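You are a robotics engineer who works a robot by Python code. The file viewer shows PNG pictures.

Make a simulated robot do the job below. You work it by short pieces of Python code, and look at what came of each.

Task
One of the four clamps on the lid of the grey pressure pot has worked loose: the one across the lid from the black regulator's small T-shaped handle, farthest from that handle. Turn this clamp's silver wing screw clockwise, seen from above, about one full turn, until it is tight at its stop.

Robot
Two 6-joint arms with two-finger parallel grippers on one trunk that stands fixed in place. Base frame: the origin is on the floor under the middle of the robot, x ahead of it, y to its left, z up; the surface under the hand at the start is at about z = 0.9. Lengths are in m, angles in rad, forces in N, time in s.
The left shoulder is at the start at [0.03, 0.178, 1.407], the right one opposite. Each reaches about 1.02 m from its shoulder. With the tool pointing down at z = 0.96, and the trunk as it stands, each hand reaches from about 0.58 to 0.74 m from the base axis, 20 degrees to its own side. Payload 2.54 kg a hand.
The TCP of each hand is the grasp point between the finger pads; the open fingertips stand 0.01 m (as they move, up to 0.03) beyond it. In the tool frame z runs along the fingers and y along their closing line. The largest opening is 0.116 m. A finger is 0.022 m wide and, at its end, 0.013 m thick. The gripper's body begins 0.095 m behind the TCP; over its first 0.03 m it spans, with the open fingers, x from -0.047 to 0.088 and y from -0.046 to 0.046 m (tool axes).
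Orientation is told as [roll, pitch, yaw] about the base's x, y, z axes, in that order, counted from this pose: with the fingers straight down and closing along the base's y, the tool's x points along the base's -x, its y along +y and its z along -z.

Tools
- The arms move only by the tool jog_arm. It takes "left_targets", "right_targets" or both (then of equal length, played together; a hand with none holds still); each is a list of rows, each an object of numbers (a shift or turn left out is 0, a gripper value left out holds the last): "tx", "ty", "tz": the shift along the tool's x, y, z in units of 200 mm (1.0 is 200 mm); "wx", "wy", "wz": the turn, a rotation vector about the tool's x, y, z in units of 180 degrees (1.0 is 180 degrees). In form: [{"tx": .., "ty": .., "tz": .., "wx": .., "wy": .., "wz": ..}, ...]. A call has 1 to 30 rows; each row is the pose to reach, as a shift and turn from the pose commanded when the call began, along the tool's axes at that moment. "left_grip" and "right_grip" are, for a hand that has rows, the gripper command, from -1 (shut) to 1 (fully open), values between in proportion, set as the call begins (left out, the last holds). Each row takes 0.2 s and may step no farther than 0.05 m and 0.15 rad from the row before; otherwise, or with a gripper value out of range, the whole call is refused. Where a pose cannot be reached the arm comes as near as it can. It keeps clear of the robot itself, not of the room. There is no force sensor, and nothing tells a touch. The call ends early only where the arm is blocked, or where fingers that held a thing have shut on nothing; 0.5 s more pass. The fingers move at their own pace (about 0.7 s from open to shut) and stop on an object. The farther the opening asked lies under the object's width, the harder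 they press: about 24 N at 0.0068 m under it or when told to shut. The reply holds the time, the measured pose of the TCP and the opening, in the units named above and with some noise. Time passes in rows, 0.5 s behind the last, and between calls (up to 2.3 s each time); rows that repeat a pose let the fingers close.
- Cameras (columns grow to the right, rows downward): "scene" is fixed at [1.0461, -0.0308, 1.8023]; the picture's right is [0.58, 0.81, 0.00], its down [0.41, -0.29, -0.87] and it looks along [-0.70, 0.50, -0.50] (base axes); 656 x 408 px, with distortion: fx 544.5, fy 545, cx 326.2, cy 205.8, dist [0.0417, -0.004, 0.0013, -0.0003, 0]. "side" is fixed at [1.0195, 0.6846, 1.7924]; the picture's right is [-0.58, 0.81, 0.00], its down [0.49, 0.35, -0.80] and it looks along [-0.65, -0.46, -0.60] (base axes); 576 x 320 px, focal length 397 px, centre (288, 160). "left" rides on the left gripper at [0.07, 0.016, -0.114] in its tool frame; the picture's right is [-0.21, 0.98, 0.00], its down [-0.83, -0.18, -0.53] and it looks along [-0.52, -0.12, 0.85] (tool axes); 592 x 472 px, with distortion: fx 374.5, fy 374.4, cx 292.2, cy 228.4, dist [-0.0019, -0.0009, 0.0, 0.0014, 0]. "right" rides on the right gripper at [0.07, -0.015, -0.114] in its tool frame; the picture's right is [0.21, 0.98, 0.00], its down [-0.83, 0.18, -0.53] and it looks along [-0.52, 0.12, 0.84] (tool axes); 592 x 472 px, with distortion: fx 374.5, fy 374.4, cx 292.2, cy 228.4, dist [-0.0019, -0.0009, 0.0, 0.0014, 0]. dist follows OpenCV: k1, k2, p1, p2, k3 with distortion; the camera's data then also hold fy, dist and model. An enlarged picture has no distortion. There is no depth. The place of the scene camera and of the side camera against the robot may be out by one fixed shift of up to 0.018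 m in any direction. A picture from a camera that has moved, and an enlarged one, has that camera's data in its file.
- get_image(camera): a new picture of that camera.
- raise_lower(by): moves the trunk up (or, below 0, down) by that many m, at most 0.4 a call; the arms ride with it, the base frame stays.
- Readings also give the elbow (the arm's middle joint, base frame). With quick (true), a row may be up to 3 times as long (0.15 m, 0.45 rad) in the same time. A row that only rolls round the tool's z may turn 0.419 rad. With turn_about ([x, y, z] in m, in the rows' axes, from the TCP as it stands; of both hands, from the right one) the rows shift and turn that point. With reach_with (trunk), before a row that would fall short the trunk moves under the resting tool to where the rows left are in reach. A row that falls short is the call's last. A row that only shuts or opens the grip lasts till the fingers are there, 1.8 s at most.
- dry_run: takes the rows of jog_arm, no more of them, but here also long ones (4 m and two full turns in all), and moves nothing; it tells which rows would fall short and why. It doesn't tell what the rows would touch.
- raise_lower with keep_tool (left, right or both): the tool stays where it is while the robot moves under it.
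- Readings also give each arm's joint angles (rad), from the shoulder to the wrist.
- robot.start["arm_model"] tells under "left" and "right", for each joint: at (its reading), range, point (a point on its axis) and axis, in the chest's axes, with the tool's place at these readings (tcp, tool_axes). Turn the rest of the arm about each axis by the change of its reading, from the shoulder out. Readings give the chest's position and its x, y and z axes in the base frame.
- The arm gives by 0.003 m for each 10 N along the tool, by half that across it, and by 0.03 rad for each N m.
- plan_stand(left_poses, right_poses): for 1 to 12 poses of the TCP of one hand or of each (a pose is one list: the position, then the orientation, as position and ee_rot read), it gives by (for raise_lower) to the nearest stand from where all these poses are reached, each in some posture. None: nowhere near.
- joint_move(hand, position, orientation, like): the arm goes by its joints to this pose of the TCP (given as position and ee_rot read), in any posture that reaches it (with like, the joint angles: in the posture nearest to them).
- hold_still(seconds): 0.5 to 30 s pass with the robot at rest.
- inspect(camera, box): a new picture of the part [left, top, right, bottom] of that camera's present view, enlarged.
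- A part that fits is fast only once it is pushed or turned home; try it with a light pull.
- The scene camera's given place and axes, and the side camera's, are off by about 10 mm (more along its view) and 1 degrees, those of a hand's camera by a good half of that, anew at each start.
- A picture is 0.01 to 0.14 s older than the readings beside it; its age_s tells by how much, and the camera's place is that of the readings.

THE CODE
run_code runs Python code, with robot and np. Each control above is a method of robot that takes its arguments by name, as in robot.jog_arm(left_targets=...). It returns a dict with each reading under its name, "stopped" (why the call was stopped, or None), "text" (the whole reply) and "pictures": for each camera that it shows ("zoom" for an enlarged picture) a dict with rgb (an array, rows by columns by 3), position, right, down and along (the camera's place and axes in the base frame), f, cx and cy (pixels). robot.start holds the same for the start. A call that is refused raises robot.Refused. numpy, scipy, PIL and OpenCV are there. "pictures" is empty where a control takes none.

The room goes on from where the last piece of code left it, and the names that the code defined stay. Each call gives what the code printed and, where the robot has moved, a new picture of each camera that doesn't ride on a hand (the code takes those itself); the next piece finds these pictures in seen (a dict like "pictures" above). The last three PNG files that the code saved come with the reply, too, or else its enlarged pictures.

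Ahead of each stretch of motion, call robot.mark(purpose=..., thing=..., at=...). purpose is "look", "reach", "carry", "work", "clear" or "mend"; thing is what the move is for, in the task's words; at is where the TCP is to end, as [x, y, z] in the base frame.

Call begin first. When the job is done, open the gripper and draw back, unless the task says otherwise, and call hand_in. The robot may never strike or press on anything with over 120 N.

Request:
begin()

```text
The code runs in /workdir/runs/start0.
clock: 0.0
left_position: [0.2901, 0.3767, 1.5246]
left_ee_rot: [0.001, 0.001, 0.0]
left_grip_width: 0.1159
left_joint angles: [0.656, -0.291, 0.0, 1.492, 0.0, 1.571, -0.656]
left_elbow: [-0.0523, 0.1176, 1.7467]
right_position: [0.4881, 0.0919, 1.5339]
right_ee_rot: [-0.002, 0.002, 0.001]
right_grip_width: 0.1163
right_joint angles: [-0.532, 0.3, 0.0, 1.457, 0.0, 1.571, 0.532]
right_elbow: [0.1179, -0.1253, 1.7431]
trunk travel left (down, up): [-0.455, 0.085]
chest position: [0.0033, 0.0011, 1.4061]
chest axes: [[1.0, 0.0, -0.0019], [0.0, 1.0, -0.001], [0.0019, 0.001, 1.0]]
at 0 s; pictures: scene, side
```

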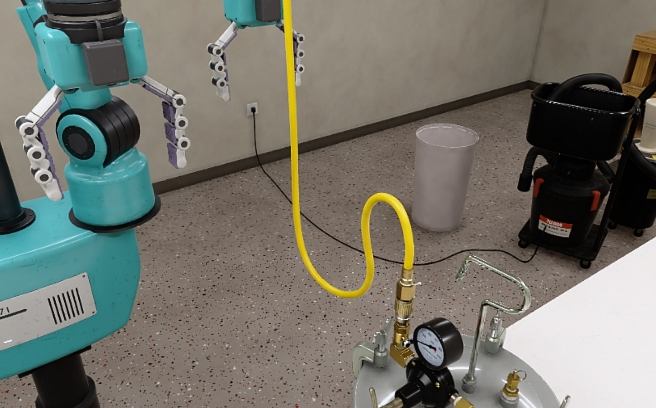

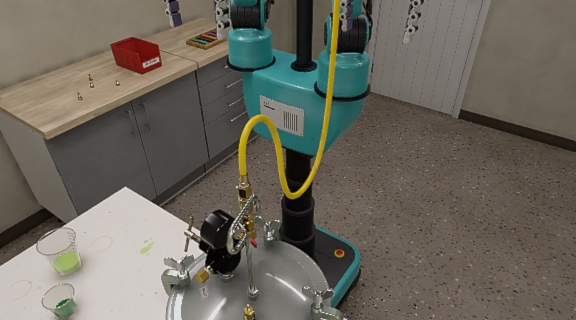

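```python
import pprint
from PIL import Image
print({k:(v if k not in('pictures',) else None) for k,v in robot.start.items()})
P={}
for c in ['left','right','scene','side']:
    r=robot.get_image(camera=c)
    p=r['pictures'][c]; P[c]=p
    print(c,{k:v for k,v in p.items() if k!='rgb'})
for c in ['left','right']:
    Image.fromarray(P[c]['rgb']).resize((1184,944),Image.LANCZOS).save(c+'.png')
```

```text
{'stopped': None, 'text': 'clock: 0.0\nleft_position: [0.2901, 0.3767, 1.5246]\nleft_ee_rot: [0.001, 0.001, 0.0]\nleft_grip_width: 0.1159\nleft_joint angles: [0.656, -0.291, 0.0, 1.492, 0.0, 1.571, -0.656]\nleft_elbow: [-0.0523, 0.1176, 1.7467]\nright_position: [0.4881, 0.0919, 1.5339]\nright_ee_rot: [-0.002, 0.002, 0.001]\nright_grip_width: 0.1163\nright_joint angles: [-0.532, 0.3, 0.0, 1.457, 0.0, 1.571, 0.532]\nright_elbow: [0.1179, -0.1253, 1.7431]\ntrunk travel left (down, up): [-0.455, 0.085]\nchest position: [0.0033, 0.0011, 1.4061]\nchest axes: [[1.0, 0.0, -0.0019], [0.0, 1.0, -0.001], [0.0019, 0.001, 1.0]]', 'clock': 0.0, 'left_position': [0.2901, 0.3767, 1.5246], 'left_ee_rot': [0.001, 0.001, 0.0], 'left_grip_width': 0.1159, 'left_joint angles': [0.656, -0.291, 0.0, 1.492, 0.0, 1.571, -0.656], 'left_elbow': [-0.0523, 0.1176, 1.7467], 'right_position': [0.4881, 0.0919, 1.5339], 'right_ee_rot': [-0.002, 0.002, 0.001], 'right_grip_width': 0.1163, 'right_joint angles': [-0.532, 0.3, 0.0, 1.457, 0.0, 1.571, 0.532], 'right_elbow': [0.1179, -0.1253, 1.7431], 'trunk travel left (down, up)': [-0.455, 0.085], 'chest position': [0.0033, 0.0011, 1.4061], 'chest axes': [[1.0, 0.0, -0.0019], [0.0, 1.0, -0.001], [0.0019, 0.001, 1.0]], 'pictures': None, 'arm_model': {'left': {'at': [0.65572, -0.29164, 0.0, 1.49208, 0.00035, 1.56992, -0.65572], 'range': [[-2.25147, 2.25147],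 [-0.90757, 1.46608], [0.0, 0.0], [0.48869, 2.9147], [-2.86234, 2.86234], [-2.00713, 2.00713], [-3.00197, 3.00197]], 'point': [[0.0277, 0.1769, -0.1622], [0.0274, 0.1767, 0.0015], [0.003, 0.158, 0.1031], [-0.0538, 0.1143, 0.34], [0.204, 0.3127, 0.3663], [0.2833, 0.3737, 0.3665], [0.2834, 0.3738, 0.3015]], 'axis': [[-0.0019, -0.001, 1.0], [0.0, 0.0, 0.0], [0.0, 0.0, 0.0], [0.0, 0.0, 0.0], [-0.7926, -0.6098, -0.0021], [-0.6098, 0.7926, -0.0007], [-0.0027, -0.0012, 1.0]], 'slides': [False, False, False, False, False, False, False], 'tcp': [0.2839, 0.374, 0.1215], 'tool_axes': [[-1.0, -0.0001, -0.0027], [0.0, 1.0, 0.0012], [0.0027, 0.0012, -1.0]]}, 'right': {'at': [-0.53285, 0.3002, 0.0, 1.45787, -0.00052, 1.56992, 0.53285], 'range': [[-2.25147, 2.25147], [-0.90757, 1.46608], [0.0, 0.0], [0.48869, 2.9147], [-2.86234, 2.86234], [-2.00713, 2.00713], [-3.00197, 3.00197]], 'point': [[0.0277, -0.1794, -0.1626], [0.0274, -0.1796, 0.0012], [0.0542, -0.1637, 0.1026], [0.1168, -0.1268, 0.3392], [0.3961, 0.038, 0.3767], [0.4823, 0.0888, 0.3769], [0.4824, 0.0888, 0.3119]], 'axis': [[0.0019, 0.001, -1.0], [0.0, 0.0, 0.0], [0.0, 0.0, 0.0], [0.0, 0.0, 0.0], [0.8613, 0.508, 0.0021], [-0.508, 0.8613, -0.0006], [0.0028, 0.001, -1.0]], 'slides': [False, False, False, False, False, False, False], 'tcp': [0.4829, 0.089, 0.1319], 'tool_axes': [[-1.0, 0.0, -0.0028], [0.0, 1.0, 0.001], [0.0028, 0.001, -1.0]]}}}
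left {'position': array([0.2196, 0.3915, 1.6387]), 'right': array([ 0.2148,  0.9767, -0.0015]), 'down': array([ 0.826 , -0.1808,  0.5339]), 'along': array([ 0.5212, -0.116 , -0.8455]), 'f': 374.5, 'cx': 292.2, 'cy': 228.4, 'fy': 374.4, 'dist': array([-0.0019, -0.0009,  0.    ,  0.0014,  0.    ]), 'model': 'radial', 'age_s': 0.034}
right {'position': array([0.4195, 0.0767, 1.6484]), 'right': array([-2.150e-01,  9.766e-01, -5.000e-04]), 'down': array([0.8261, 0.1821, 0.5332]), 'along': array([ 0.5208,  0.1142, -0.846 ]), 'f': 374.5, 'cx': 292.2, 'cy': 228.4, 'fy': 374.4, 'dist': array([-0.0019, -0.0009,  0.    ,  0.0014,  0.    ]), 'model': 'radial', 'age_s': 0.033}
scene {'position': array([ 1.0461, -0.0308,  1.8023]), 'right': array([0.583 , 0.8125, 0.    ]), 'down': array([ 0.4069, -0.292 , -0.8655]), 'along': array([-0.7032,  0.5046, -0.5009]), 'f': 544.5, 'cx': 326.2, 'cy': 205.8, 'fy': 545.0, 'dist': array([ 0.0417, -0.004 ,  0.0013, -0.0003,  0.    ]), 'model': 'radial', 'age_s': 0.09}
side {'position': array([1.0195, 0.6846, 1.7924]), 'right': array([-0.5811,  0.8138,  0.    ]), 'down': array([ 0.4895,  0.3495, -0.7989]), 'along': array([-0.6501, -0.4642, -0.6015]), 'f': 397.3, 'cx': 288.0, 'cy': 160.0, 'age_s': 0.078}
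at 0 s; pictures: left.png, right.png
```

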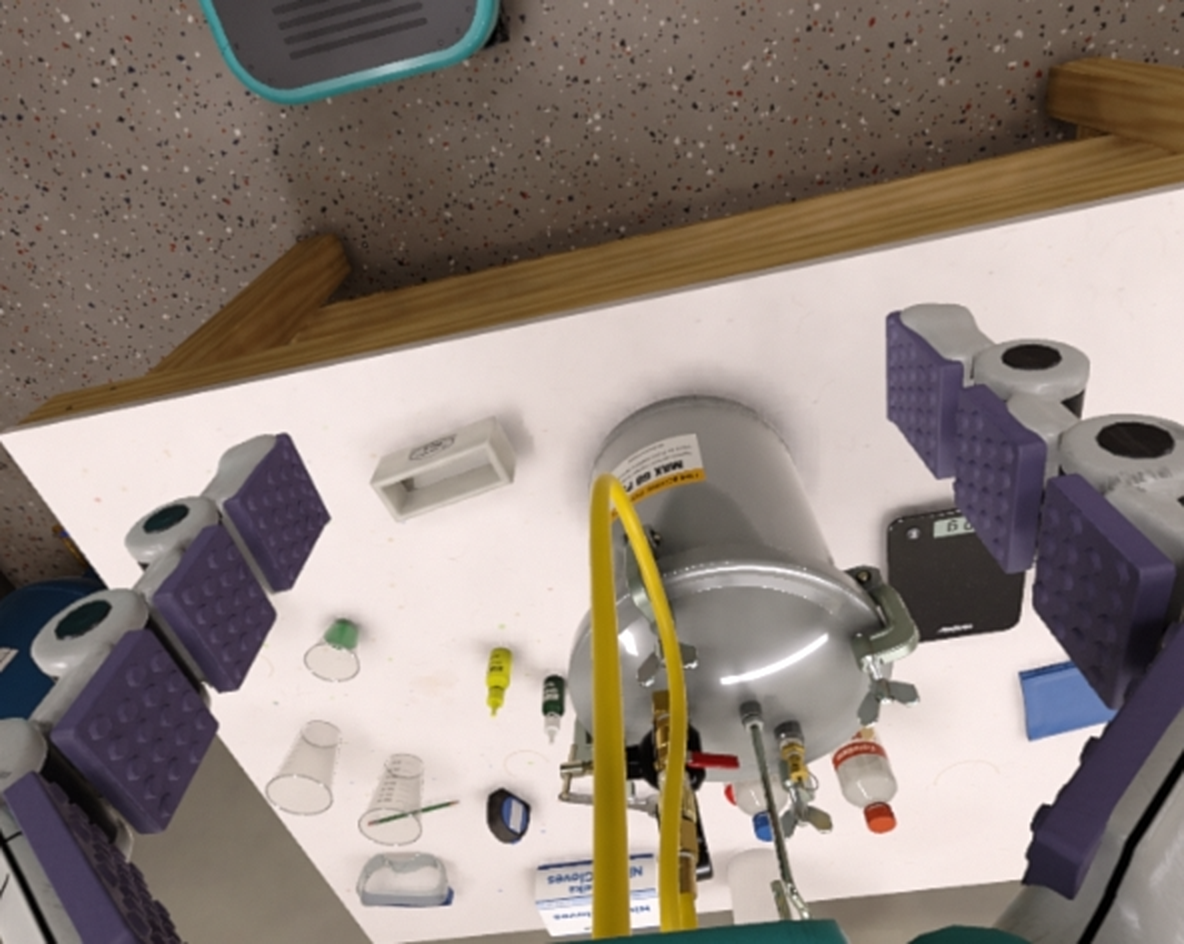

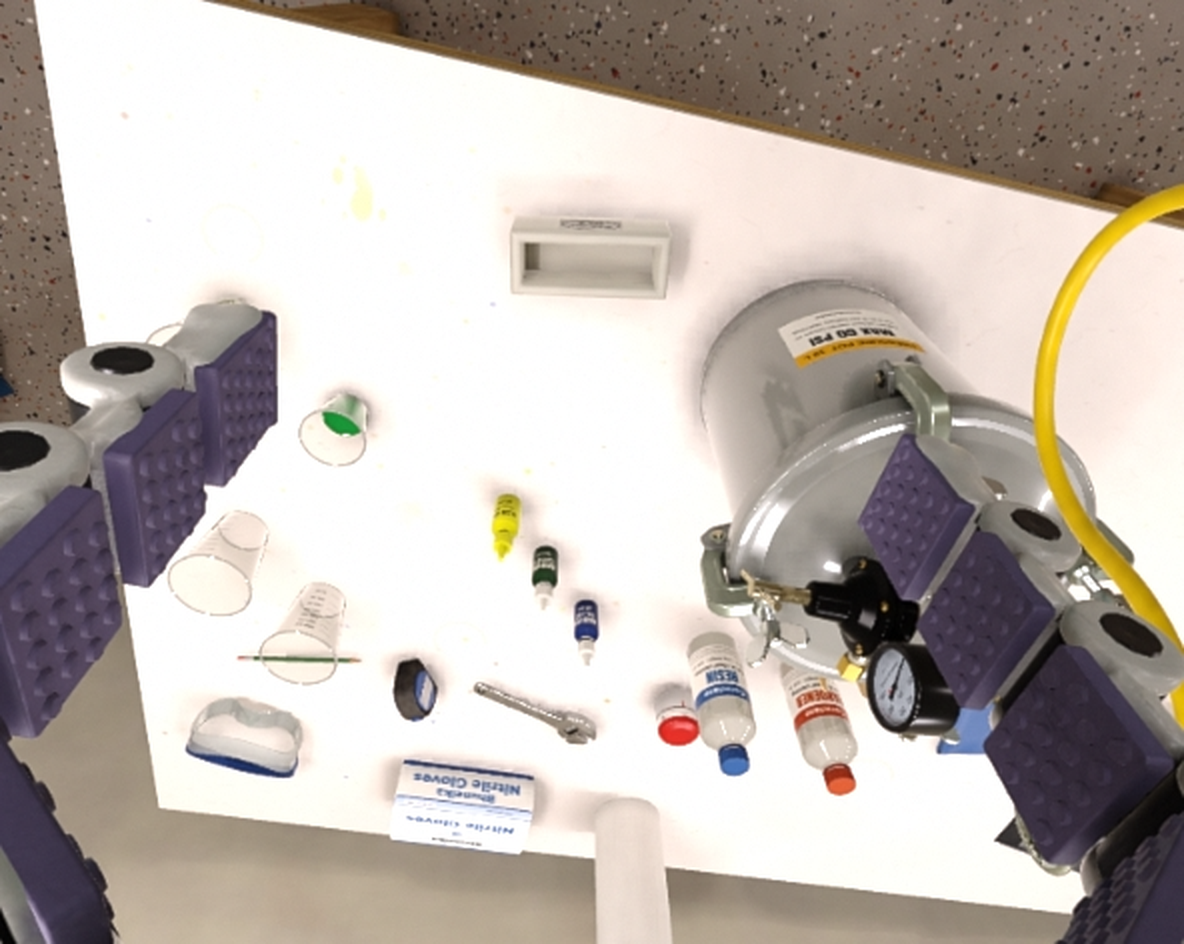

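```python
Z={}
def zoom(name,cam,box,scale=1):
    r=robot.inspect(camera=cam,box=box)
    p=r['pictures']['zoom']; Z[name]=p
    im=Image.fromarray(p['rgb'])
    print(name,im.size,{k:v for k,v in p.items() if k!='rgb'})
    if scale!=1: im=im.resize((int(im.width*scale),int(im.height*scale)),Image.LANCZOS)
    im.save(name+'.png')
zoom('l1','left',[270,260,480,470])
zoom('sd1','side',[150,180,360,320])
zoom('sc1','scene',[340,240,600,408])
```

```text
l1 (592, 476) {'position': array([0.2196, 0.3915, 1.6387]), 'right': array([ 0.2148,  0.9767, -0.0015]), 'down': array([ 0.826 , -0.1808,  0.5339]), 'along': array([ 0.5212, -0.116 , -0.8455]), 'f': 847.6, 'cx': 109.1, 'cy': -71.4, 'age_s': 0.034}
sd1 (576, 320) {'position': array([1.0195, 0.6846, 1.7924]), 'right': array([-0.5811,  0.8138,  0.    ]), 'down': array([ 0.4895,  0.3495, -0.7989]), 'along': array([-0.6501, -0.4642, -0.6015]), 'f': 908.1, 'cx': 363.4, 'cy': -45.7, 'age_s': 0.078}
sc1 (656, 412) {'position': array([ 1.0461, -0.0308,  1.8023]), 'right': array([0.583 , 0.8125, 0.    ]), 'down': array([ 0.4069, -0.292 , -0.8655]), 'along': array([-0.7032,  0.5046, -0.5009]), 'f': 1342.2, 'cx': -23.2, 'cy': -83.1, 'age_s': 0.09}
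at 0 s; pictures: l1.png, sd1.png, sc1.png
```

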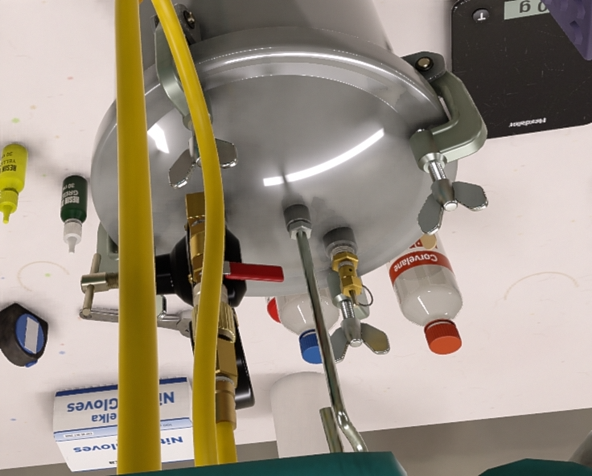

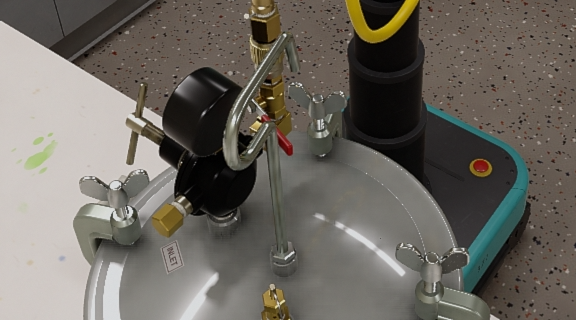

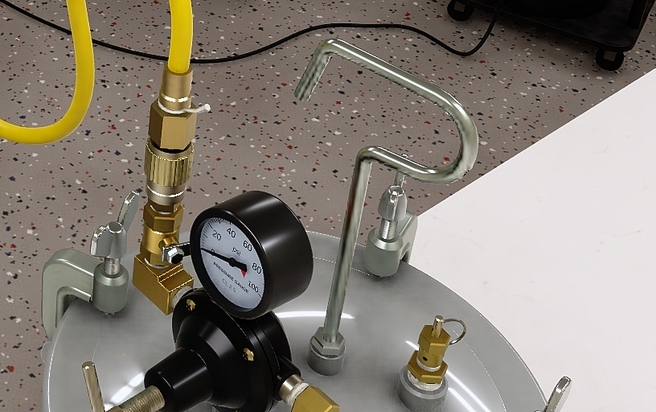

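```python
zoom('l2','left',[395,295,485,367],2)
zoom('sd2','side',[280,275,361,320],2)
zoom('sc2','scene',[450,300,547,360],2)
```

```text
l2 (592, 476) {'position': array([0.2196, 0.3915, 1.6387]), 'right': array([ 0.2148,  0.9767, -0.0015]), 'down': array([ 0.826 , -0.1808,  0.5339]), 'along': array([ 0.5212, -0.116 , -0.8455]), 'f': 2468.9, 'cx': -676.9, 'cy': -438.3, 'age_s': 0.034}
sd2 (576, 320) {'position': array([1.0195, 0.6846, 1.7924]), 'right': array([-0.5811,  0.8138,  0.    ]), 'down': array([ 0.4895,  0.3495, -0.7989]), 'along': array([-0.6501, -0.4642, -0.6015]), 'f': 2825.1, 'cx': 56.9, 'cy': -817.8, 'age_s': 0.078}
sc2 (656, 412) {'position': array([ 1.0461, -0.0308,  1.8023]), 'right': array([0.583 , 0.8125, 0.    ]), 'down': array([ 0.4069, -0.292 , -0.8655]), 'along': array([-0.7032,  0.5046, -0.5009]), 'f': 3721.9, 'cx': -841.6, 'cy': -636.0, 'age_s': 0.09}
at 0 s; pictures: l2.png, sd2.png, sc2.png
```

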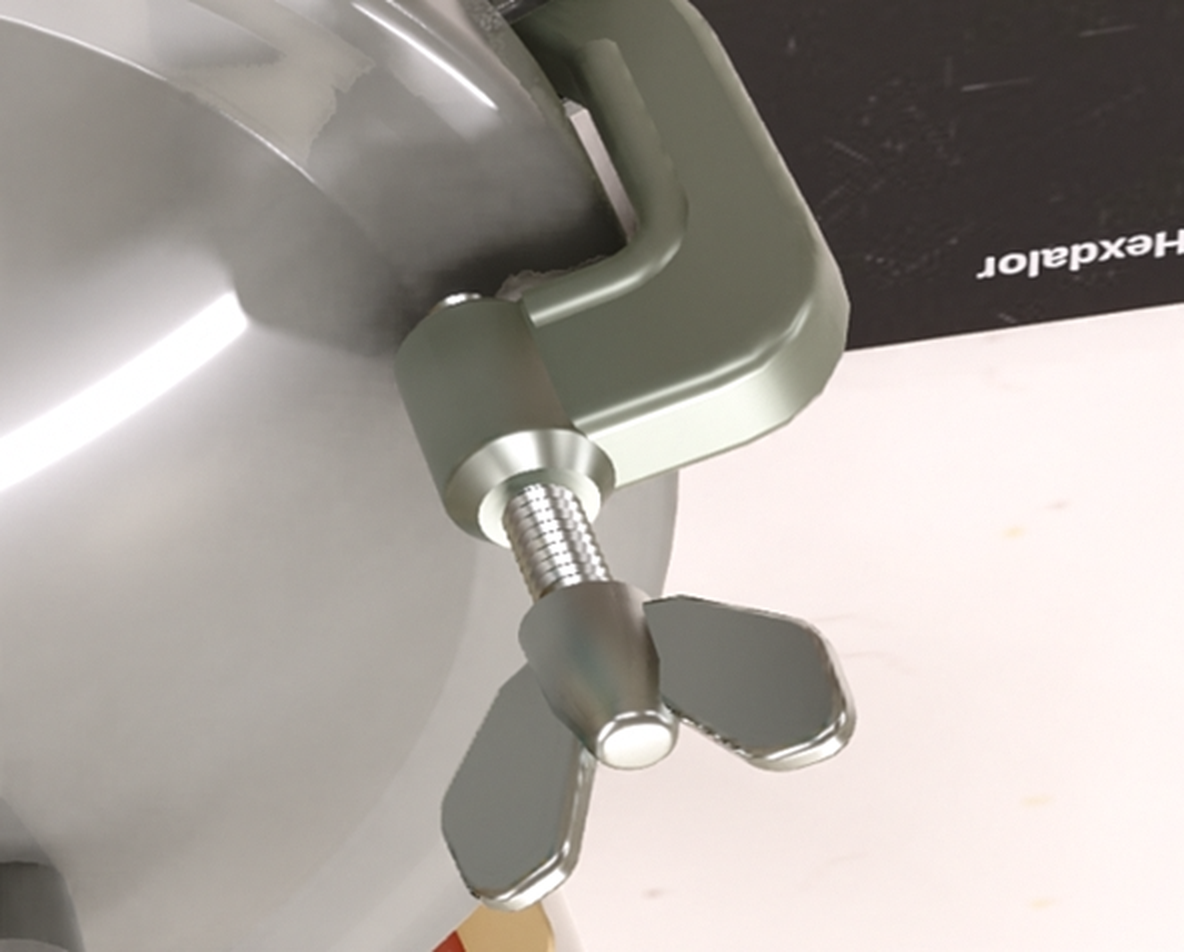

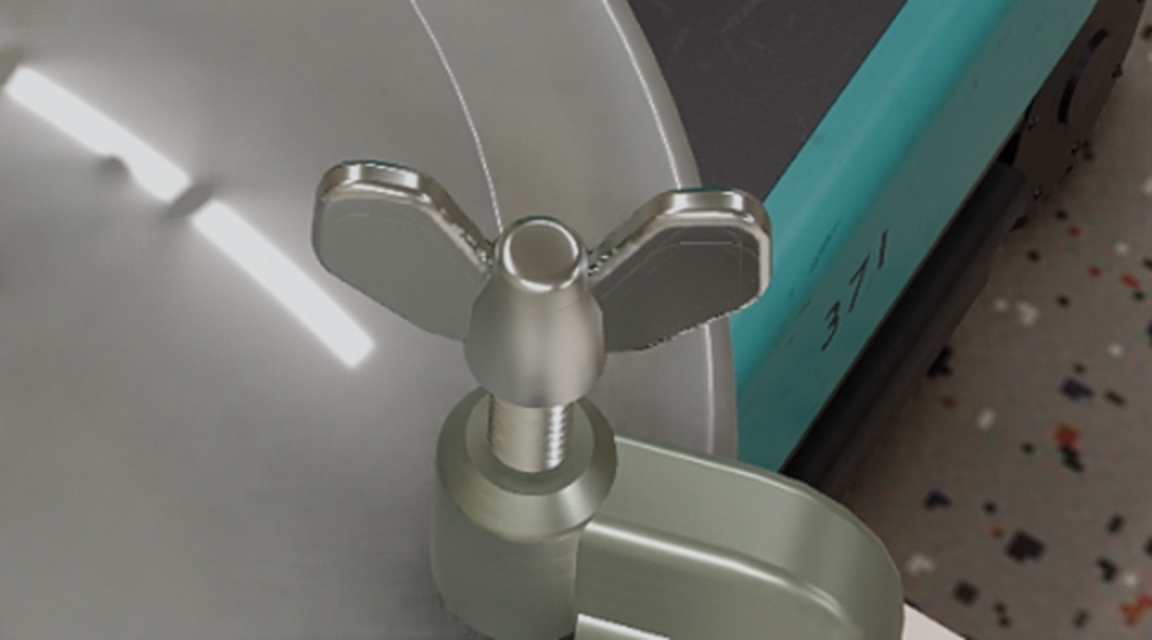

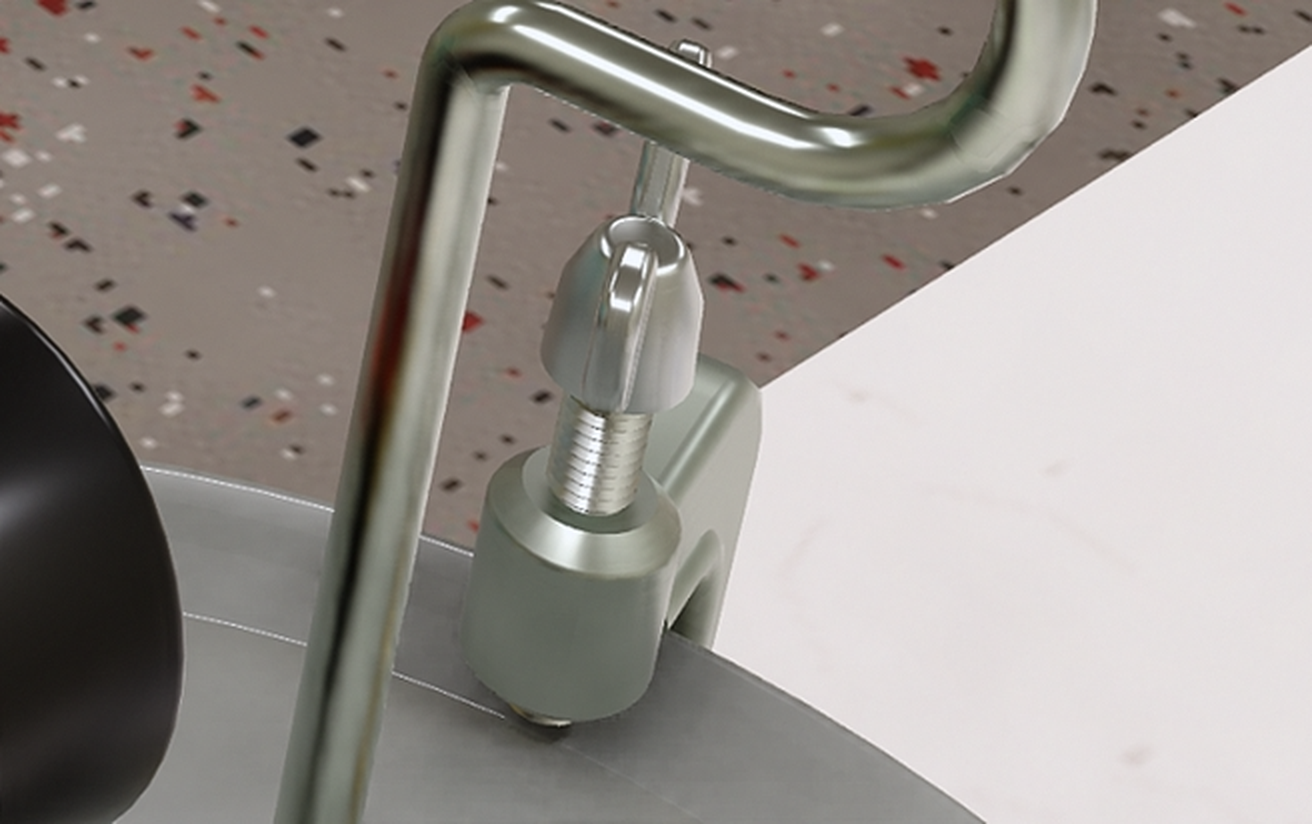

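```python
import cv2
def ray(p,u,v,s=1):
    u=(u+0.5)/s-0.5; v=(v+0.5)/s-0.5
    f=p['f']; fy=p.get('fy',f)
    if 'dist' in p:
        K=np.array([[f,0,p['cx']],[0,fy,p['cy']],[0,0,1]])
        x,y=cv2.undistortPoints(np.array([[[u,v]]],float),K,np.array(p['dist']))[0,0]
    else: x,y=(u-p['cx'])/f,(v-p['cy'])/fy
    d=np.array(p['right'])*x+np.array(p['down'])*y+np.array(p['along'])
    return np.array(p['position']),d/np.linalg.norm(d)
def tri(*rs):
    A=np.zeros((3,3));b=np.zeros(3)
    for o,d in rs:
        M=np.eye(3)-np.outer(d,d);A+=M;b+=M@o
    X=np.linalg.solve(A,b)
    return X.round(4),[round(float(np.linalg.norm(np.cross(X-o,d))),4) for o,d in rs]
def proj(p,X,s=1):
    d=np.array(X)-p['position']; z=d@p['along']
    return (np.array([p['f']*(d@p['right'])/z+p['cx'],p.get('fy',p['f'])*(d@p['down'])/z+p['cy']])+0.5)*s-0.5
def atz(r,z):
    o,d=r; return (o+d*(z-o[2])/d[2]).round(4)
print('hub top',tri(ray(Z['l2'],637,741,2),ray(Z['sd2'],540,250,2),ray(Z['sc2'],643,240,2)))
print('hub top l+sd',tri(ray(Z['l2'],637,741,2),ray(Z['sd2'],540,250,2)))
print('hub top l+sc',tri(ray(Z['l2'],637,741,2),ray(Z['sc2'],643,240,2)))
print('wing A(top)',tri(ray(Z['l2'],808,752,2),ray(Z['sd2'],712,200,2),ray(Z['sc2'],692,48,2)))
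print('wing B(top)',tri(ray(Z['l2'],528,892,2),ray(Z['sd2'],375,172,2),ray(Z['sc2'],632,262,2)))
print('boss top',tri(ray(Z['l2'],538,508,2),ray(Z['sd2'],530,435,2),ray(Z['sc2'],592,485,2)))
print('handle base',tri(ray(Z['l1'],300,226),ray(Z['sd1'],283,255),ray(Z['sc1'],328,338)))
print('near clamp hub',tri(ray(Z['l1'],205,163),ray(Z['sd1'],317,99),ray(Z['sc1'],114,227)))
print('T handle',tri(ray(Z['l1'],90,283),ray(Z['sd1'],136,123),ray(P['right'],757,589,2)))
print('right clamp hub',tri(ray(Z['sd1'],116,186),ray(P['right'],772,632,2)))
print('handle bend',tri(ray(Z['l1'],341,418),ray(Z['sd1'],271,124),ray(Z['sc1'],366,155)))
print('handle end bend',tri(ray(Z['sd1'],288,38),ray(Z['sc1'],328,46)))
print('handle tip',tri(ray(Z['l1'],326,410),ray(Z['sd1'],296,72),ray(Z['sc1'],301,97)))
print('handle far',tri(ray(Z['sd1'],230,145),ray(Z['sc1'],470,140)))
print('hose fitting top',tri(ray(P['side'],243,176),ray(P['scene'],408,268)))
print('hose low',tri(ray(P['side'],293,196),ray(P['scene'],345,294),ray(P['left'],607,482,2)))
print('hose arc top',tri(ray(P['side'],260,118),ray(P['scene'],383,197)))
print('far clamp',atz(ray(Z['l1'],355,341),1.28))
```

```text
hub top (array([0.7022, 0.5133, 1.2722]), [0.0028, 0.0006, 0.0029])
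hub top l+sd (array([0.7008, 0.5119, 1.2707]), [0.0007, 0.0007])
hub top l+sc (array([0.7027, 0.5136, 1.2718]), [0.0028, 0.0028])
wing A(top) (array([0.6936, 0.5284, 1.2839]), [0.0036, 0.0004, 0.0036])
wing B(top) (array([0.711 , 0.498 , 1.2833]), [0.0029, 0.0006, 0.0031])
boss top (array([0.7022, 0.5133, 1.2382]), [0.0027, 0.0008, 0.0026])
handle base (array([0.7407, 0.4181, 1.2424]), [0.0031, 0.0016, 0.0036])
near clamp hub (array([0.6297, 0.3625, 1.2701]), [0.001, 0.0011, 0.0014])
T handle (array([0.731 , 0.2641, 1.269 ]), [0.0007, 0.0003, 0.0006])
right clamp hub (array([0.776 , 0.2913, 1.2598]), [0.0015, 0.0015])
handle bend (array([0.7428, 0.4167, 1.3743]), [0.0026, 0.0012, 0.0027])
handle end bend (array([0.7168, 0.4132, 1.4258]), [0.0003, 0.0003])
handle tip (array([0.7067, 0.4088, 1.3879]), [0.0033, 0.0009, 0.0033])
handle far (array([0.7889, 0.4299, 1.4086]), [0.0001, 0.0001])
hose fitting top (array([0.6762, 0.3561, 1.41  ]), [0.002, 0.002])
hose low (array([0.5108, 0.3568, 1.2445]), [0.0186, 0.0301, 0.025])
hose arc top (array([0.627 , 0.3534, 1.4866]), [0.001, 0.001])
far clamp [0.8226 0.4401 1.28  ]
at 0 s; pictures: none, as the robot has not moved
```

```python
from scipy import ndimage as ndi
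def ymask(p):
    h=cv2.cvtColor(p['rgb'],cv2.COLOR_RGB2HSV)
    return (h[...,0]>19)&(h[...,0]<33)&(h[...,1]>150)&(h[...,2]>90)
def projN(p,X):
    d=X-p['position']; z=d@p['along']; x=d@p['right']/z; y=d@p['down']/z
    if 'dist' in p:
        k1,k2,p1,p2,k3=p['dist']; r2=x*x+y*y; k=1+k1*r2+k2*r2*r2
        x,y=x*k+2*p1*x*y+p2*(r2+2*x*x), y*k+p1*(r2+2*y*y)+2*p2*x*y
    return np.stack([p['f']*x+p['cx'],p.get('fy',p['f'])*y+p['cy']],-1),z
M={c:ymask(P[c]) for c in P}
D={c:ndi.distance_transform_edt(~M[c])-ndi.distance_transform_edt(M[c]) for c in P}
pts=[]
for v in [2,30,60,100,140,180,220,250,275]:
    us=np.where(M['scene'][v,270:330])[0]+270
    pts.append((us.mean(),v))
for u in [330,345,360]:
    vs=np.where(M['scene'][275:305,u])[0]+275
    pts.append((u,vs.mean()))
for v in [270,240,215]:
    us=np.where(M['scene'][v,355:385])[0]+355
    pts.append((us.mean(),v))
for (u,v) in pts:
    o,d=ray(P['scene'],u,v); t=np.linspace(0.45,1.2,1500); X=o+t[:,None]*d
    out=[]
    for c in ['side','left','right']:
        uv,z=projN(P[c],X); H,W=M[c].shape
        ok=(z>0)&(uv[:,0]>=0)&(uv[:,0]<W-1)&(uv[:,1]>=0)&(uv[:,1]<H-1)
        dd=np.where(ok,ndi.map_coordinates(D[c],[uv[:,1],uv[:,0]],order=1),99)
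        lab,n=ndi.label(dd<0)
        out.append((c,[X[lab==i+1].mean(0).round(3).tolist() for i in range(n)]))
    print(round(u),round(v),out)
```

```text
286 2 [('side', []), ('left', [[0.273, 0.447, 1.648]]), ('right', [])]
288 30 [('side', []), ('left', []), ('right', [])]
290 60 [('side', [[0.423, 0.357, 1.605]]), ('left', []), ('right', [])]
292 100 [('side', [[0.423, 0.357, 1.549]]), ('left', [[0.398, 0.373, 1.538]]), ('right', [[0.19, 0.503, 1.454], [0.176, 0.512, 1.448]])]
294 140 [('side', [[0.425, 0.357, 1.489]]), ('left', [[0.431, 0.353, 1.493], [0.388, 0.379, 1.471]]), ('right', [])]
294 180 [('side', [[0.425, 0.355, 1.425]]), ('left', [[0.429, 0.352, 1.428], [0.399, 0.372, 1.409], [0.387, 0.379, 1.402]]), ('right', [])]
296 220 [('side', [[0.431, 0.353, 1.358]]), ('left', [[0.435, 0.351, 1.361], [0.419, 0.361, 1.349]]), ('right', [[0.541, 0.285, 1.438]])]
302 250 [('side', [[0.574, 0.271, 1.415], [0.567, 0.275, 1.41], [0.525, 0.302, 1.375], [0.444, 0.354, 1.309]]), ('left', [[0.453, 0.348, 1.316]]), ('right', [[0.534, 0.297, 1.382]])]
316 275 [('side', [[0.592, 0.279, 1.384], [0.532, 0.319, 1.329], [0.478, 0.356, 1.279]]), ('left', [[0.505, 0.338, 1.304], [0.478, 0.356, 1.279]]), ('right', [[0.522, 0.326, 1.319], [0.457, 0.37, 1.26]])]
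330 288 [('side', [[0.607, 0.29, 1.368], [0.547, 0.334, 1.308], [0.51, 0.361, 1.272]]), ('left', [[0.554, 0.329, 1.315], [0.511, 0.36, 1.273]]), ('right', [[0.528, 0.348, 1.29], [0.517, 0.356, 1.279], [0.462, 0.396, 1.225]])]
345 294 [('side', [[0.621, 0.303, 1.361], [0.56, 0.352, 1.298], [0.542, 0.365, 1.28]]), ('left', [[0.614, 0.309, 1.354], [0.598, 0.321, 1.337], [0.543, 0.365, 1.28], [0.497, 0.401, 1.232]]), ('right', [[0.55, 0.359, 1.288], [0.454, 0.435, 1.188]])]
360 292 [('side', [[0.636, 0.316, 1.369], [0.571, 0.37, 1.301]]), ('left', [[0.638, 0.314, 1.372], [0.574, 0.367, 1.304]]), ('right', [[0.575, 0.367, 1.305]])]
370 270 [('side', [[0.643, 0.324, 1.403], [0.593, 0.368, 1.353], [0.563, 0.394, 1.324]]), ('left', [[0.656, 0.313, 1.416], [0.6, 0.362, 1.36]]), ('right', [[0.591, 0.37, 1.352]])]
366 240 [('side', [[0.634, 0.323, 1.442], [0.59, 0.361, 1.404], [0.541, 0.403, 1.361]]), ('left', [[0.597, 0.355, 1.41]]), ('right', [[0.589, 0.362, 1.402]])]
365 215 [('side', [[0.621, 0.331, 1.468], [0.597, 0.352, 1.448], [0.533, 0.406, 1.398]]), ('left', [[0.598, 0.351, 1.449]]), ('right', [[0.598, 0.351, 1.45]])]
at 0 s; pictures: none, as the robot has not moved
```

```python
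zoom('sc3','scene',[0,0,330,207],2)
zoom('sd3','side',[200,0,440,133],2)
zoom('r3','right',[330,240,530,400],2)
```

```text
sc3 (656, 412) {'position': array([ 1.0461, -0.0308,  1.8023]), 'right': array([0.583 , 0.8125, 0.    ]), 'down': array([ 0.4069, -0.292 , -0.8655]), 'along': array([-0.7032,  0.5046, -0.5009]), 'f': 1088.3, 'cx': 645.4, 'cy': 409.1, 'age_s': 0.09}
sd3 (576, 320) {'position': array([1.0195, 0.6846, 1.7924]), 'right': array([-0.5811,  0.8138,  0.    ]), 'down': array([ 0.4895,  0.3495, -0.7989]), 'along': array([-0.6501, -0.4642, -0.6015]), 'f': 953.5, 'cx': 211.2, 'cy': 384.0, 'age_s': 0.078}
r3 (592, 476) {'position': array([0.4195, 0.0767, 1.6484]), 'right': array([-2.150e-01,  9.766e-01, -5.000e-04]), 'down': array([0.8261, 0.1821, 0.5332]), 'along': array([ 0.5208,  0.1142, -0.846 ]), 'f': 1110.3, 'cx': -111.8, 'cy': -33.6, 'age_s': 0.033}
at 0 s; pictures: sc3.png, sd3.png, r3.png
```

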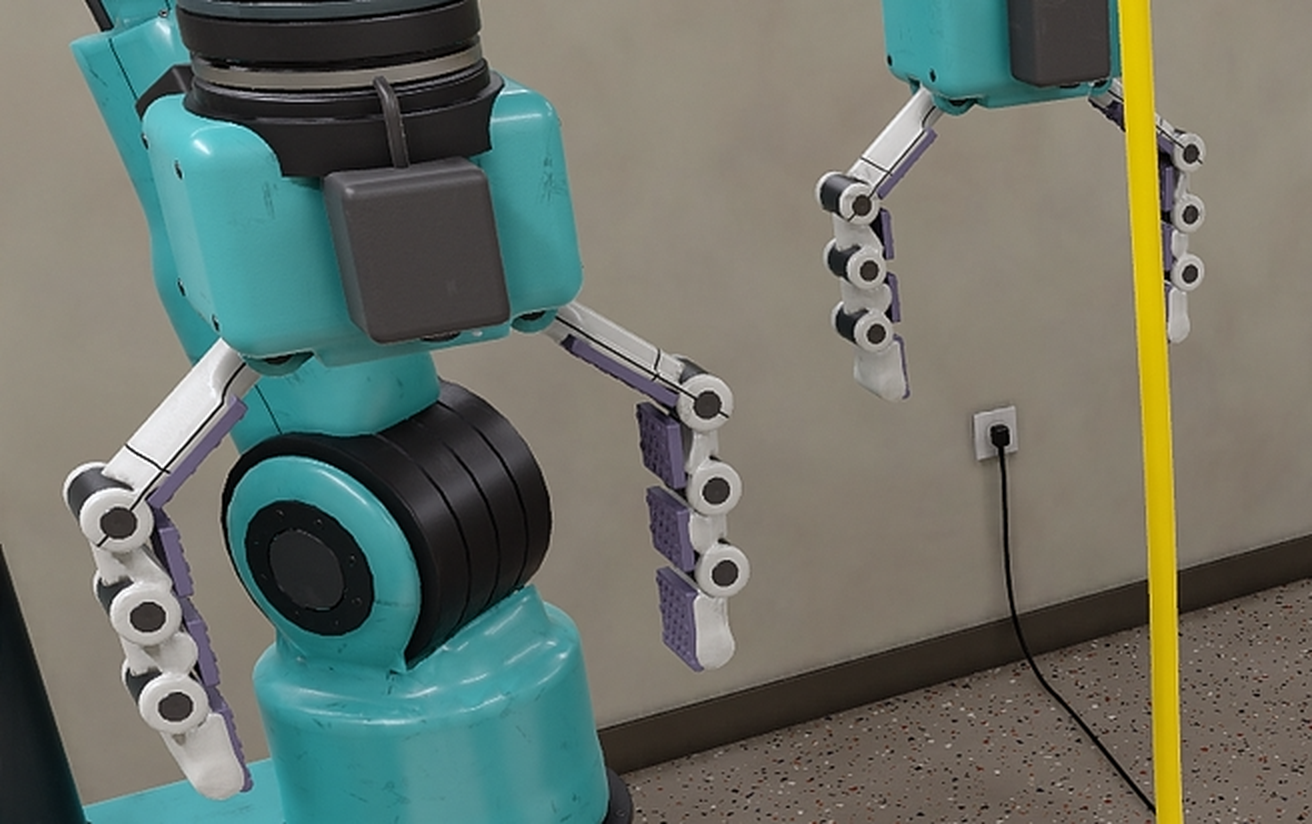

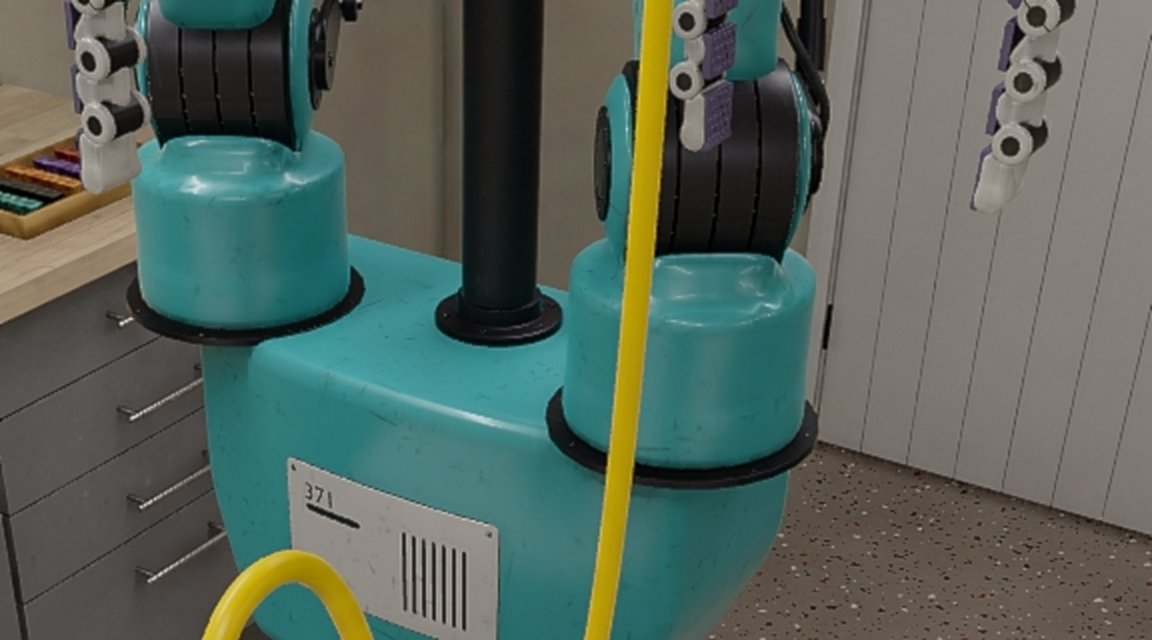

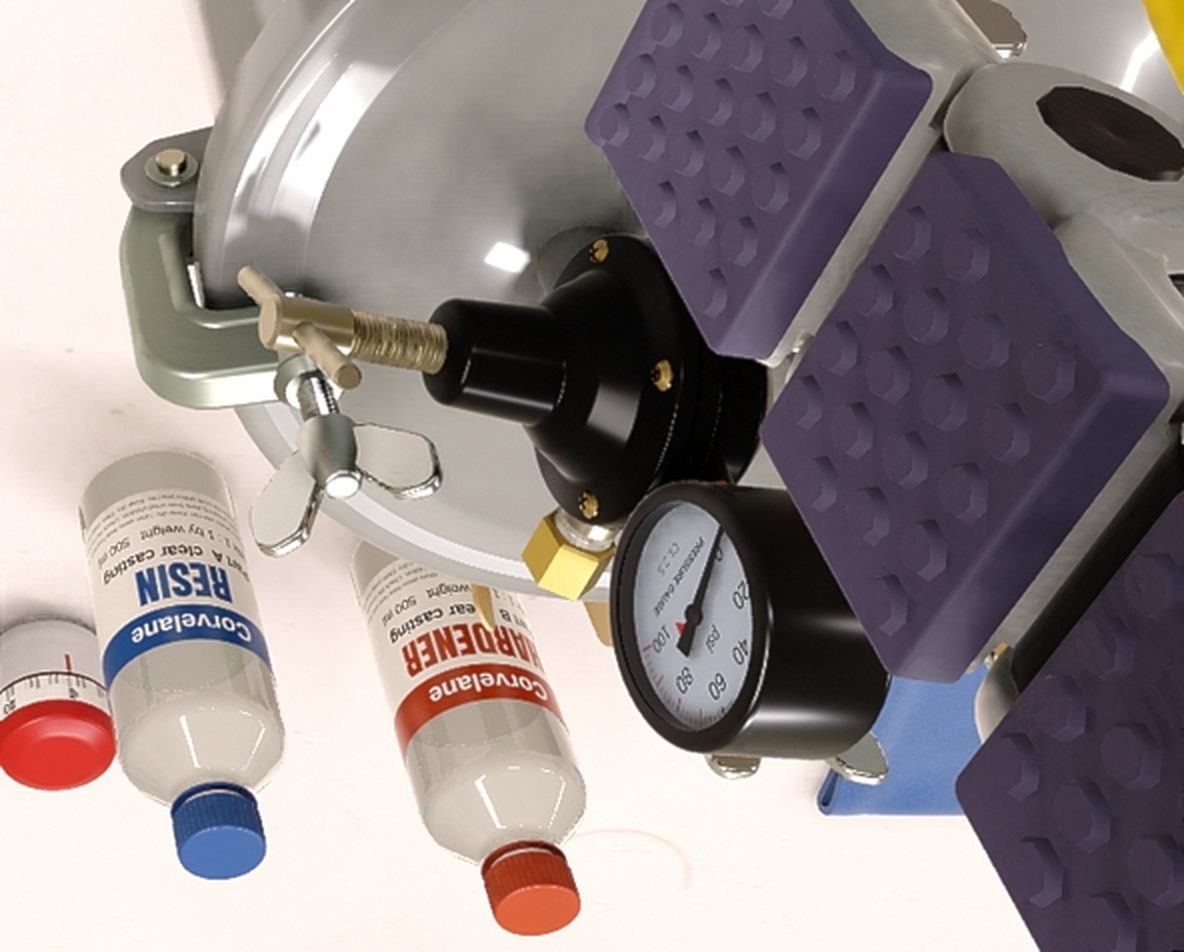

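```python
from scipy.spatial.transform import Rotation as Rot, Slerp
R0=np.diag([-1.,1,-1])
def rpy2R(e): return Rot.from_euler('xyz',e).as_matrix()@R0
def R2rpy(R): return Rot.from_matrix(R@R0.T).as_euler('xyz')
def toolR(yaw,tilt,az):
    a=np.radians(az); ax=np.array([-np.sin(a),np.cos(a),0])
    return Rot.from_rotvec(ax*np.radians(tilt)).as_matrix()@Rot.from_euler('z',np.radians(yaw)).as_matrix()@R0
SH=np.array([0.031,0.178]); HOSE=np.array([0.424,0.357])
def plane(p,R):
    w=p-0.245*R[:,2]; d=w[:2]-SH; r=np.linalg.norm(d); d=d/r; h=HOSE-SH
    return dict(r=round(r,3),z=round(w[2],3),ang=round(np.degrees(np.arctan2(d[1],d[0])),1),hose=round(d[1]*h[0]-d[0]*h[1],4))
def row(p0,Rc,p,R):
    t=Rc.T@(p-p0)/0.2; w=Rot.from_matrix(Rc.T@R).as_rotvec()/np.pi
    return dict(tx=float(t[0]),ty=float(t[1]),tz=float(t[2]),wx=float(w[0]),wy=float(w[1]),wz=float(w[2]))
G=np.array([0.702,0.513,1.270])
pc=np.array(robot.start['left_position']); Rc=rpy2R([0,0,0])
for tilt in [0,15,20,25]:
    R=toolR(120,tilt,122)
    for back in [0.016,0.09]:
        p=G-back*R[:,2]
        print(tilt,back,p.round(3),plane(p,R))
        print('  ',robot.plan_stand(left_poses=[list(map(float,p))+list(map(float,R2rpy(R)))])['text'])
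        print('  ',robot.dry_run(left_targets=[row(pc,Rc,p,R)])['text'])
```

```text
0 0.016 [0.702 0.513 1.286] {'r': np.float64(0.75), 'z': np.float64(1.531), 'ang': np.float64(26.5), 'hose': np.float64(0.0154)}
   by: None
   every row is in reach
0 0.09 [0.702 0.513 1.36 ] {'r': np.float64(0.75), 'z': np.float64(1.605), 'ang': np.float64(26.5), 'hose': np.float64(0.0154)}
   by: None
   every row is in reach
15 0.016 [0.7   0.517 1.285] {'r': np.float64(0.747), 'z': np.float64(1.522), 'ang': np.float64(31.7), 'hose': np.float64(0.0542)}
   by: None
   every row is in reach
15 0.09 [0.69  0.533 1.357] {'r': np.float64(0.747), 'z': np.float64(1.594), 'ang': np.float64(33.2), 'hose': np.float64(0.0652)}
   by: None
   every row is in reach
20 0.016 [0.699 0.518 1.285] {'r': np.float64(0.747), 'z': np.float64(1.515), 'ang': np.float64(33.4), 'hose': np.float64(0.0666)}
   by: None
   every row is in reach
20 0.09 [0.686 0.539 1.355] {'r': np.float64(0.748), 'z': np.float64(1.585), 'ang': np.float64(35.3), 'hose': np.float64(0.081)}
   by: None
   every row is in reach
25 0.016 [0.698 0.519 1.285] {'r': np.float64(0.748), 'z': np.float64(1.507), 'ang': np.float64(35.0), 'hose': np.float64(0.0786)}
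   by: None
   every row is in reach
25 0.09 [0.682 0.545 1.352] {'r': np.float64(0.75), 'z': np.float64(1.574), 'ang': np.float64(37.4), 'hose': np.float64(0.0962)}
   by: None
   every row is in reach
at 0 s; pictures: scene, side
```

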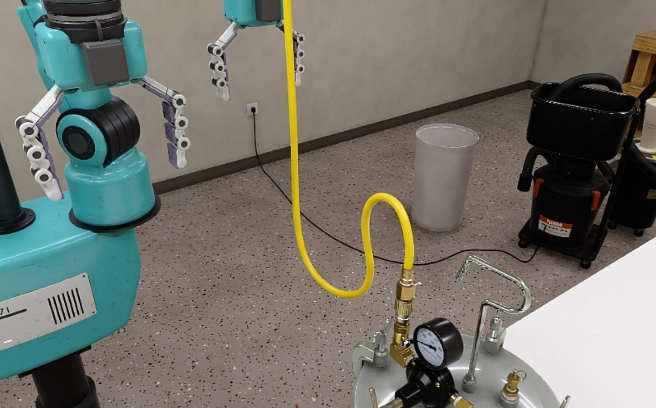

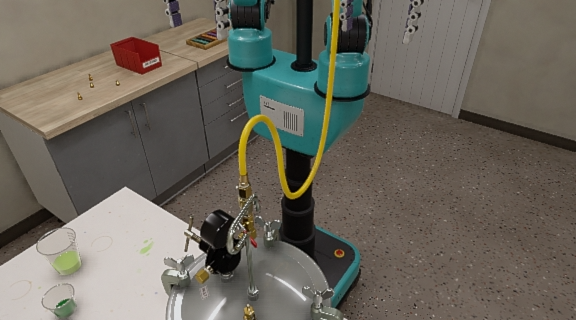

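```python
R=toolR(120,18,122)
u=np.array([np.cos(np.radians(33)),np.sin(np.radians(33)),0])
for dr in [-0.15,-0.06,-0.03,0,0.01,0.02,0.03,0.05,0.1]:
    p=G-0.016*R[:,2]+dr*u
    a=robot.plan_stand(left_poses=[list(map(float,p))+list(map(float,R2rpy(R)))])
    b=robot.dry_run(left_targets=[row(pc,Rc,p,R)])
    print(dr,a['text'],'|',b['text'])
for dr in [0,0.005,0.01,0.02]:
    p=G-0.09*R[:,2]+dr*u
    b=robot.dry_run(left_targets=[row(pc,Rc,p,R)])
    print(dr,'|',b['text'])
print({k:v for k,v in b.items() if k!='pictures'})
```

```text
-0.15 by: 0.0 | every row is in reach
-0.06 by: 0.0 | every row is in reach
-0.03 by: 0.0 | every row is in reach
0 by: None | every row is in reach
0.01 by: None | every row is in reach
0.02 by: None | every row is in reach
0.03 by: None | left hand would fall short: row 1 (row 1: joint 2 at its end (1 is at the shoulder); short by 0.008 m and 0.035 rad; the last pose is in reach with the trunk moved by 0.05 m; with reach_with the robot looks for a place from which the rows are in reach)
0.05 by: None | left hand would fall short: row 1 (row 1: the arm is stretched; short by 0.038 m and 0.14 rad; no clear posture reaches the last pose from here; it does with the tool turned by [0.244, -0.436, 0.157] rad about the base axes; with reach_with the robot looks for a place from which the rows are in reach)
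0.1 by: None | left hand would fall short: row 1 (row 1: the arm is stretched; short by 0.107 m and 0.384 rad; no clear posture reaches the last pose from here; with reach_with the robot looks for a place from which the rows are in reach)
0 | every row is in reach
0.005 | every row is in reach
0.01 | every row is in reach
0.02 | left hand would fall short: row 1 (row 1: the arm is stretched; short by 0.018 m and 0.07 rad; the last pose is in reach with the trunk moved by 0.05 m; with reach_with the robot looks for a place from which the rows are in reach)
{'stopped': None, 'text': 'left hand would fall short: row 1 (row 1: the arm is stretched; short by 0.018 m and 0.07 rad; the last pose is in reach with the trunk moved by 0.05 m; with reach_with the robot looks for a place from which the rows are in reach)', 'left hand would fall short': 'row 1 (row 1: the arm is stretched; short by 0.018 m and 0.07 rad; the last pose is in reach with the trunk moved by 0.05 m; with reach_with the robot looks for a place from which the rows are in reach)'}
at 0 s; pictures: scene, side
```

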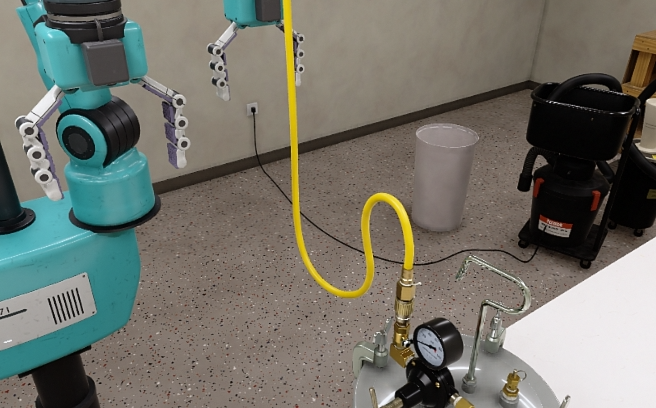

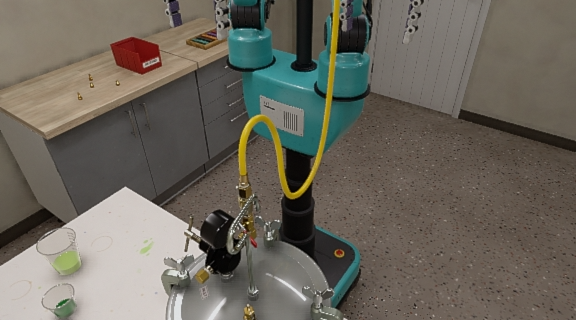

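```python
def prof(n,a=0.25):
    t=np.arange(1,n+1)/n; v=1/(1-a)
    return np.where(t<a,v*t*t/(2*a),np.where(t>1-a,1-v*(1-t)**2/(2*a),v*(t-a/2)))
def gcmd(w): return float(np.clip(2*w/0.116-1,-1,1))
LOG=[]
def go(poses,grip=None,dry=False):
    global pc,Rc,last
    rows=[row(pc,Rc,p,R) for p,R in poses]
    if dry: return robot.dry_run(left_targets=rows)['text']
    kw={} if grip is None else dict(left_grip=grip)
    r=robot.jog_arm(left_targets=rows,**kw); last=r
    pc,Rc=poses[-1][0].copy(),poses[-1][1].copy()
    Rm=rpy2R(r['left_ee_rot'])
    print('stopped',r['stopped'],'t',r['clock'],'pos',r['left_position'],'err',(np.array(r['left_position'])-pc).round(4),
          'roterr(tool)',Rot.from_matrix(Rc.T@Rm).as_rotvec().round(3),'w',r['left_grip_width'],'q',r['left_joint angles'])
    LOG.append((pc.copy(),Rc.copy(),{k:v for k,v in r.items() if k!='pictures'}))
    return r
TILT,AZ=18,128
R1=toolR(120,TILT,AZ); p1=G-0.10*R1[:,2]
w0=pc-0.245*Rc[:,2]; w1=p1-0.245*R1[:,2]
nl=np.array([-np.sin(np.radians(37)),np.cos(np.radians(37)),0])
poses=[]
for s in prof(20):
    R=toolR(120*s,TILT*s,AZ); w=w0+(w1-w0)*s+nl*0.03*4*s*(1-s)
    poses.append((w+0.245*R[:,2],R))
for p,R in poses[1::3]: print(p.round(3),{k:float(v) for k,v in plane(p,R).items()})
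d=go(poses,dry=True); print(d)
if d.startswith('every'):
    robot.mark(purpose='reach',thing='silver wing screw of the loose clamp',at=[float(x) for x in G-0.016*R1[:,2]])
    r=go(poses,grip=gcmd(0.04)); print(r['text'])
    V1=robot.get_image(camera='left')['pictures']['left']
    Image.fromarray(V1['rgb']).resize((1184,944),Image.LANCZOS).save('left.png')
    print({k:v for k,v in V1.items() if k!='rgb'}, proj(V1,[0.7022,0.5133,1.2722],2))
```

```text
[0.299 0.383 1.52 ] {'r': 0.337, 'z': 1.765, 'ang': 37.9, 'hose': 0.0998}
[0.346 0.417 1.496] {'r': 0.395, 'z': 1.741, 'ang': 39.0, 'hose': 0.1085}
[0.418 0.458 1.463] {'r': 0.477, 'z': 1.707, 'ang': 39.3, 'hose': 0.11}
[0.495 0.491 1.431] {'r': 0.559, 'z': 1.672, 'ang': 38.4, 'hose': 0.104}
[0.579 0.517 1.4  ] {'r': 0.64, 'z': 1.638, 'ang': 36.9, 'hose': 0.0931}
[0.655 0.533 1.374] {'r': 0.711, 'z': 1.608, 'ang': 35.3, 'hose': 0.0811}
[0.683 0.537 1.365] {'r': 0.736, 'z': 1.598, 'ang': 34.7, 'hose': 0.0765}
every row is in reach
stopped None t 5.3 pos [0.6801, 0.5376, 1.3657] err [-0.0029  0.0002  0.0006] roterr(tool) [-0.001  0.003  0.001] w 0.0405 q [0.607, 1.033, 0.0, 1.525, 0.316, 1.55, 1.482]
clock: 5.3
left_position: [0.6801, 0.5376, 1.3657]
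left_ee_rot: [-0.045, 0.314, 2.086]
left_grip_width: 0.0405
left_joint angles: [0.607, 1.033, 0.0, 1.525, 0.316, 1.55, 1.482]
left_elbow: [0.2773, 0.3528, 1.5887]
right_position: [0.4878, 0.092, 1.5339]
right_ee_rot: [-0.002, 0.002, 0.001]
right_grip_width: 0.1163
right_joint angles: [-0.532, 0.293, 0.0, 1.459, 0.0, 1.569, 0.532]
right_elbow: [0.1196, -0.1282, 1.7459]
left joints allow a turn about the tool's z of: [4.363, -1.396]
trunk travel left (down, up): [-0.455, 0.085]
chest position: [0.0043, 0.0017, 1.4056]
chest axes: [[1.0, 0.0, -0.0031], [0.0, 1.0, -0.0019], [0.0031, 0.0019, 1.0]]
{'position': array([0.6799, 0.4992, 1.495 ]), 'right': array([-0.943 , -0.315 , -0.1076]), 'down': array([-0.3324,  0.9064,  0.2606]), 'along': array([ 0.0155,  0.2815, -0.9595]), 'f': 374.5, 'cx': 292.2, 'cy': 228.4, 'fy': 374.4, 'dist': array([-0.0019, -0.0009,  0.    ,  0.0014,  0.    ]), 'model': 'radial', 'age_s': 0.042} [579.75838103 276.37935275]
at 5 s; pictures: scene, side, left.png
```

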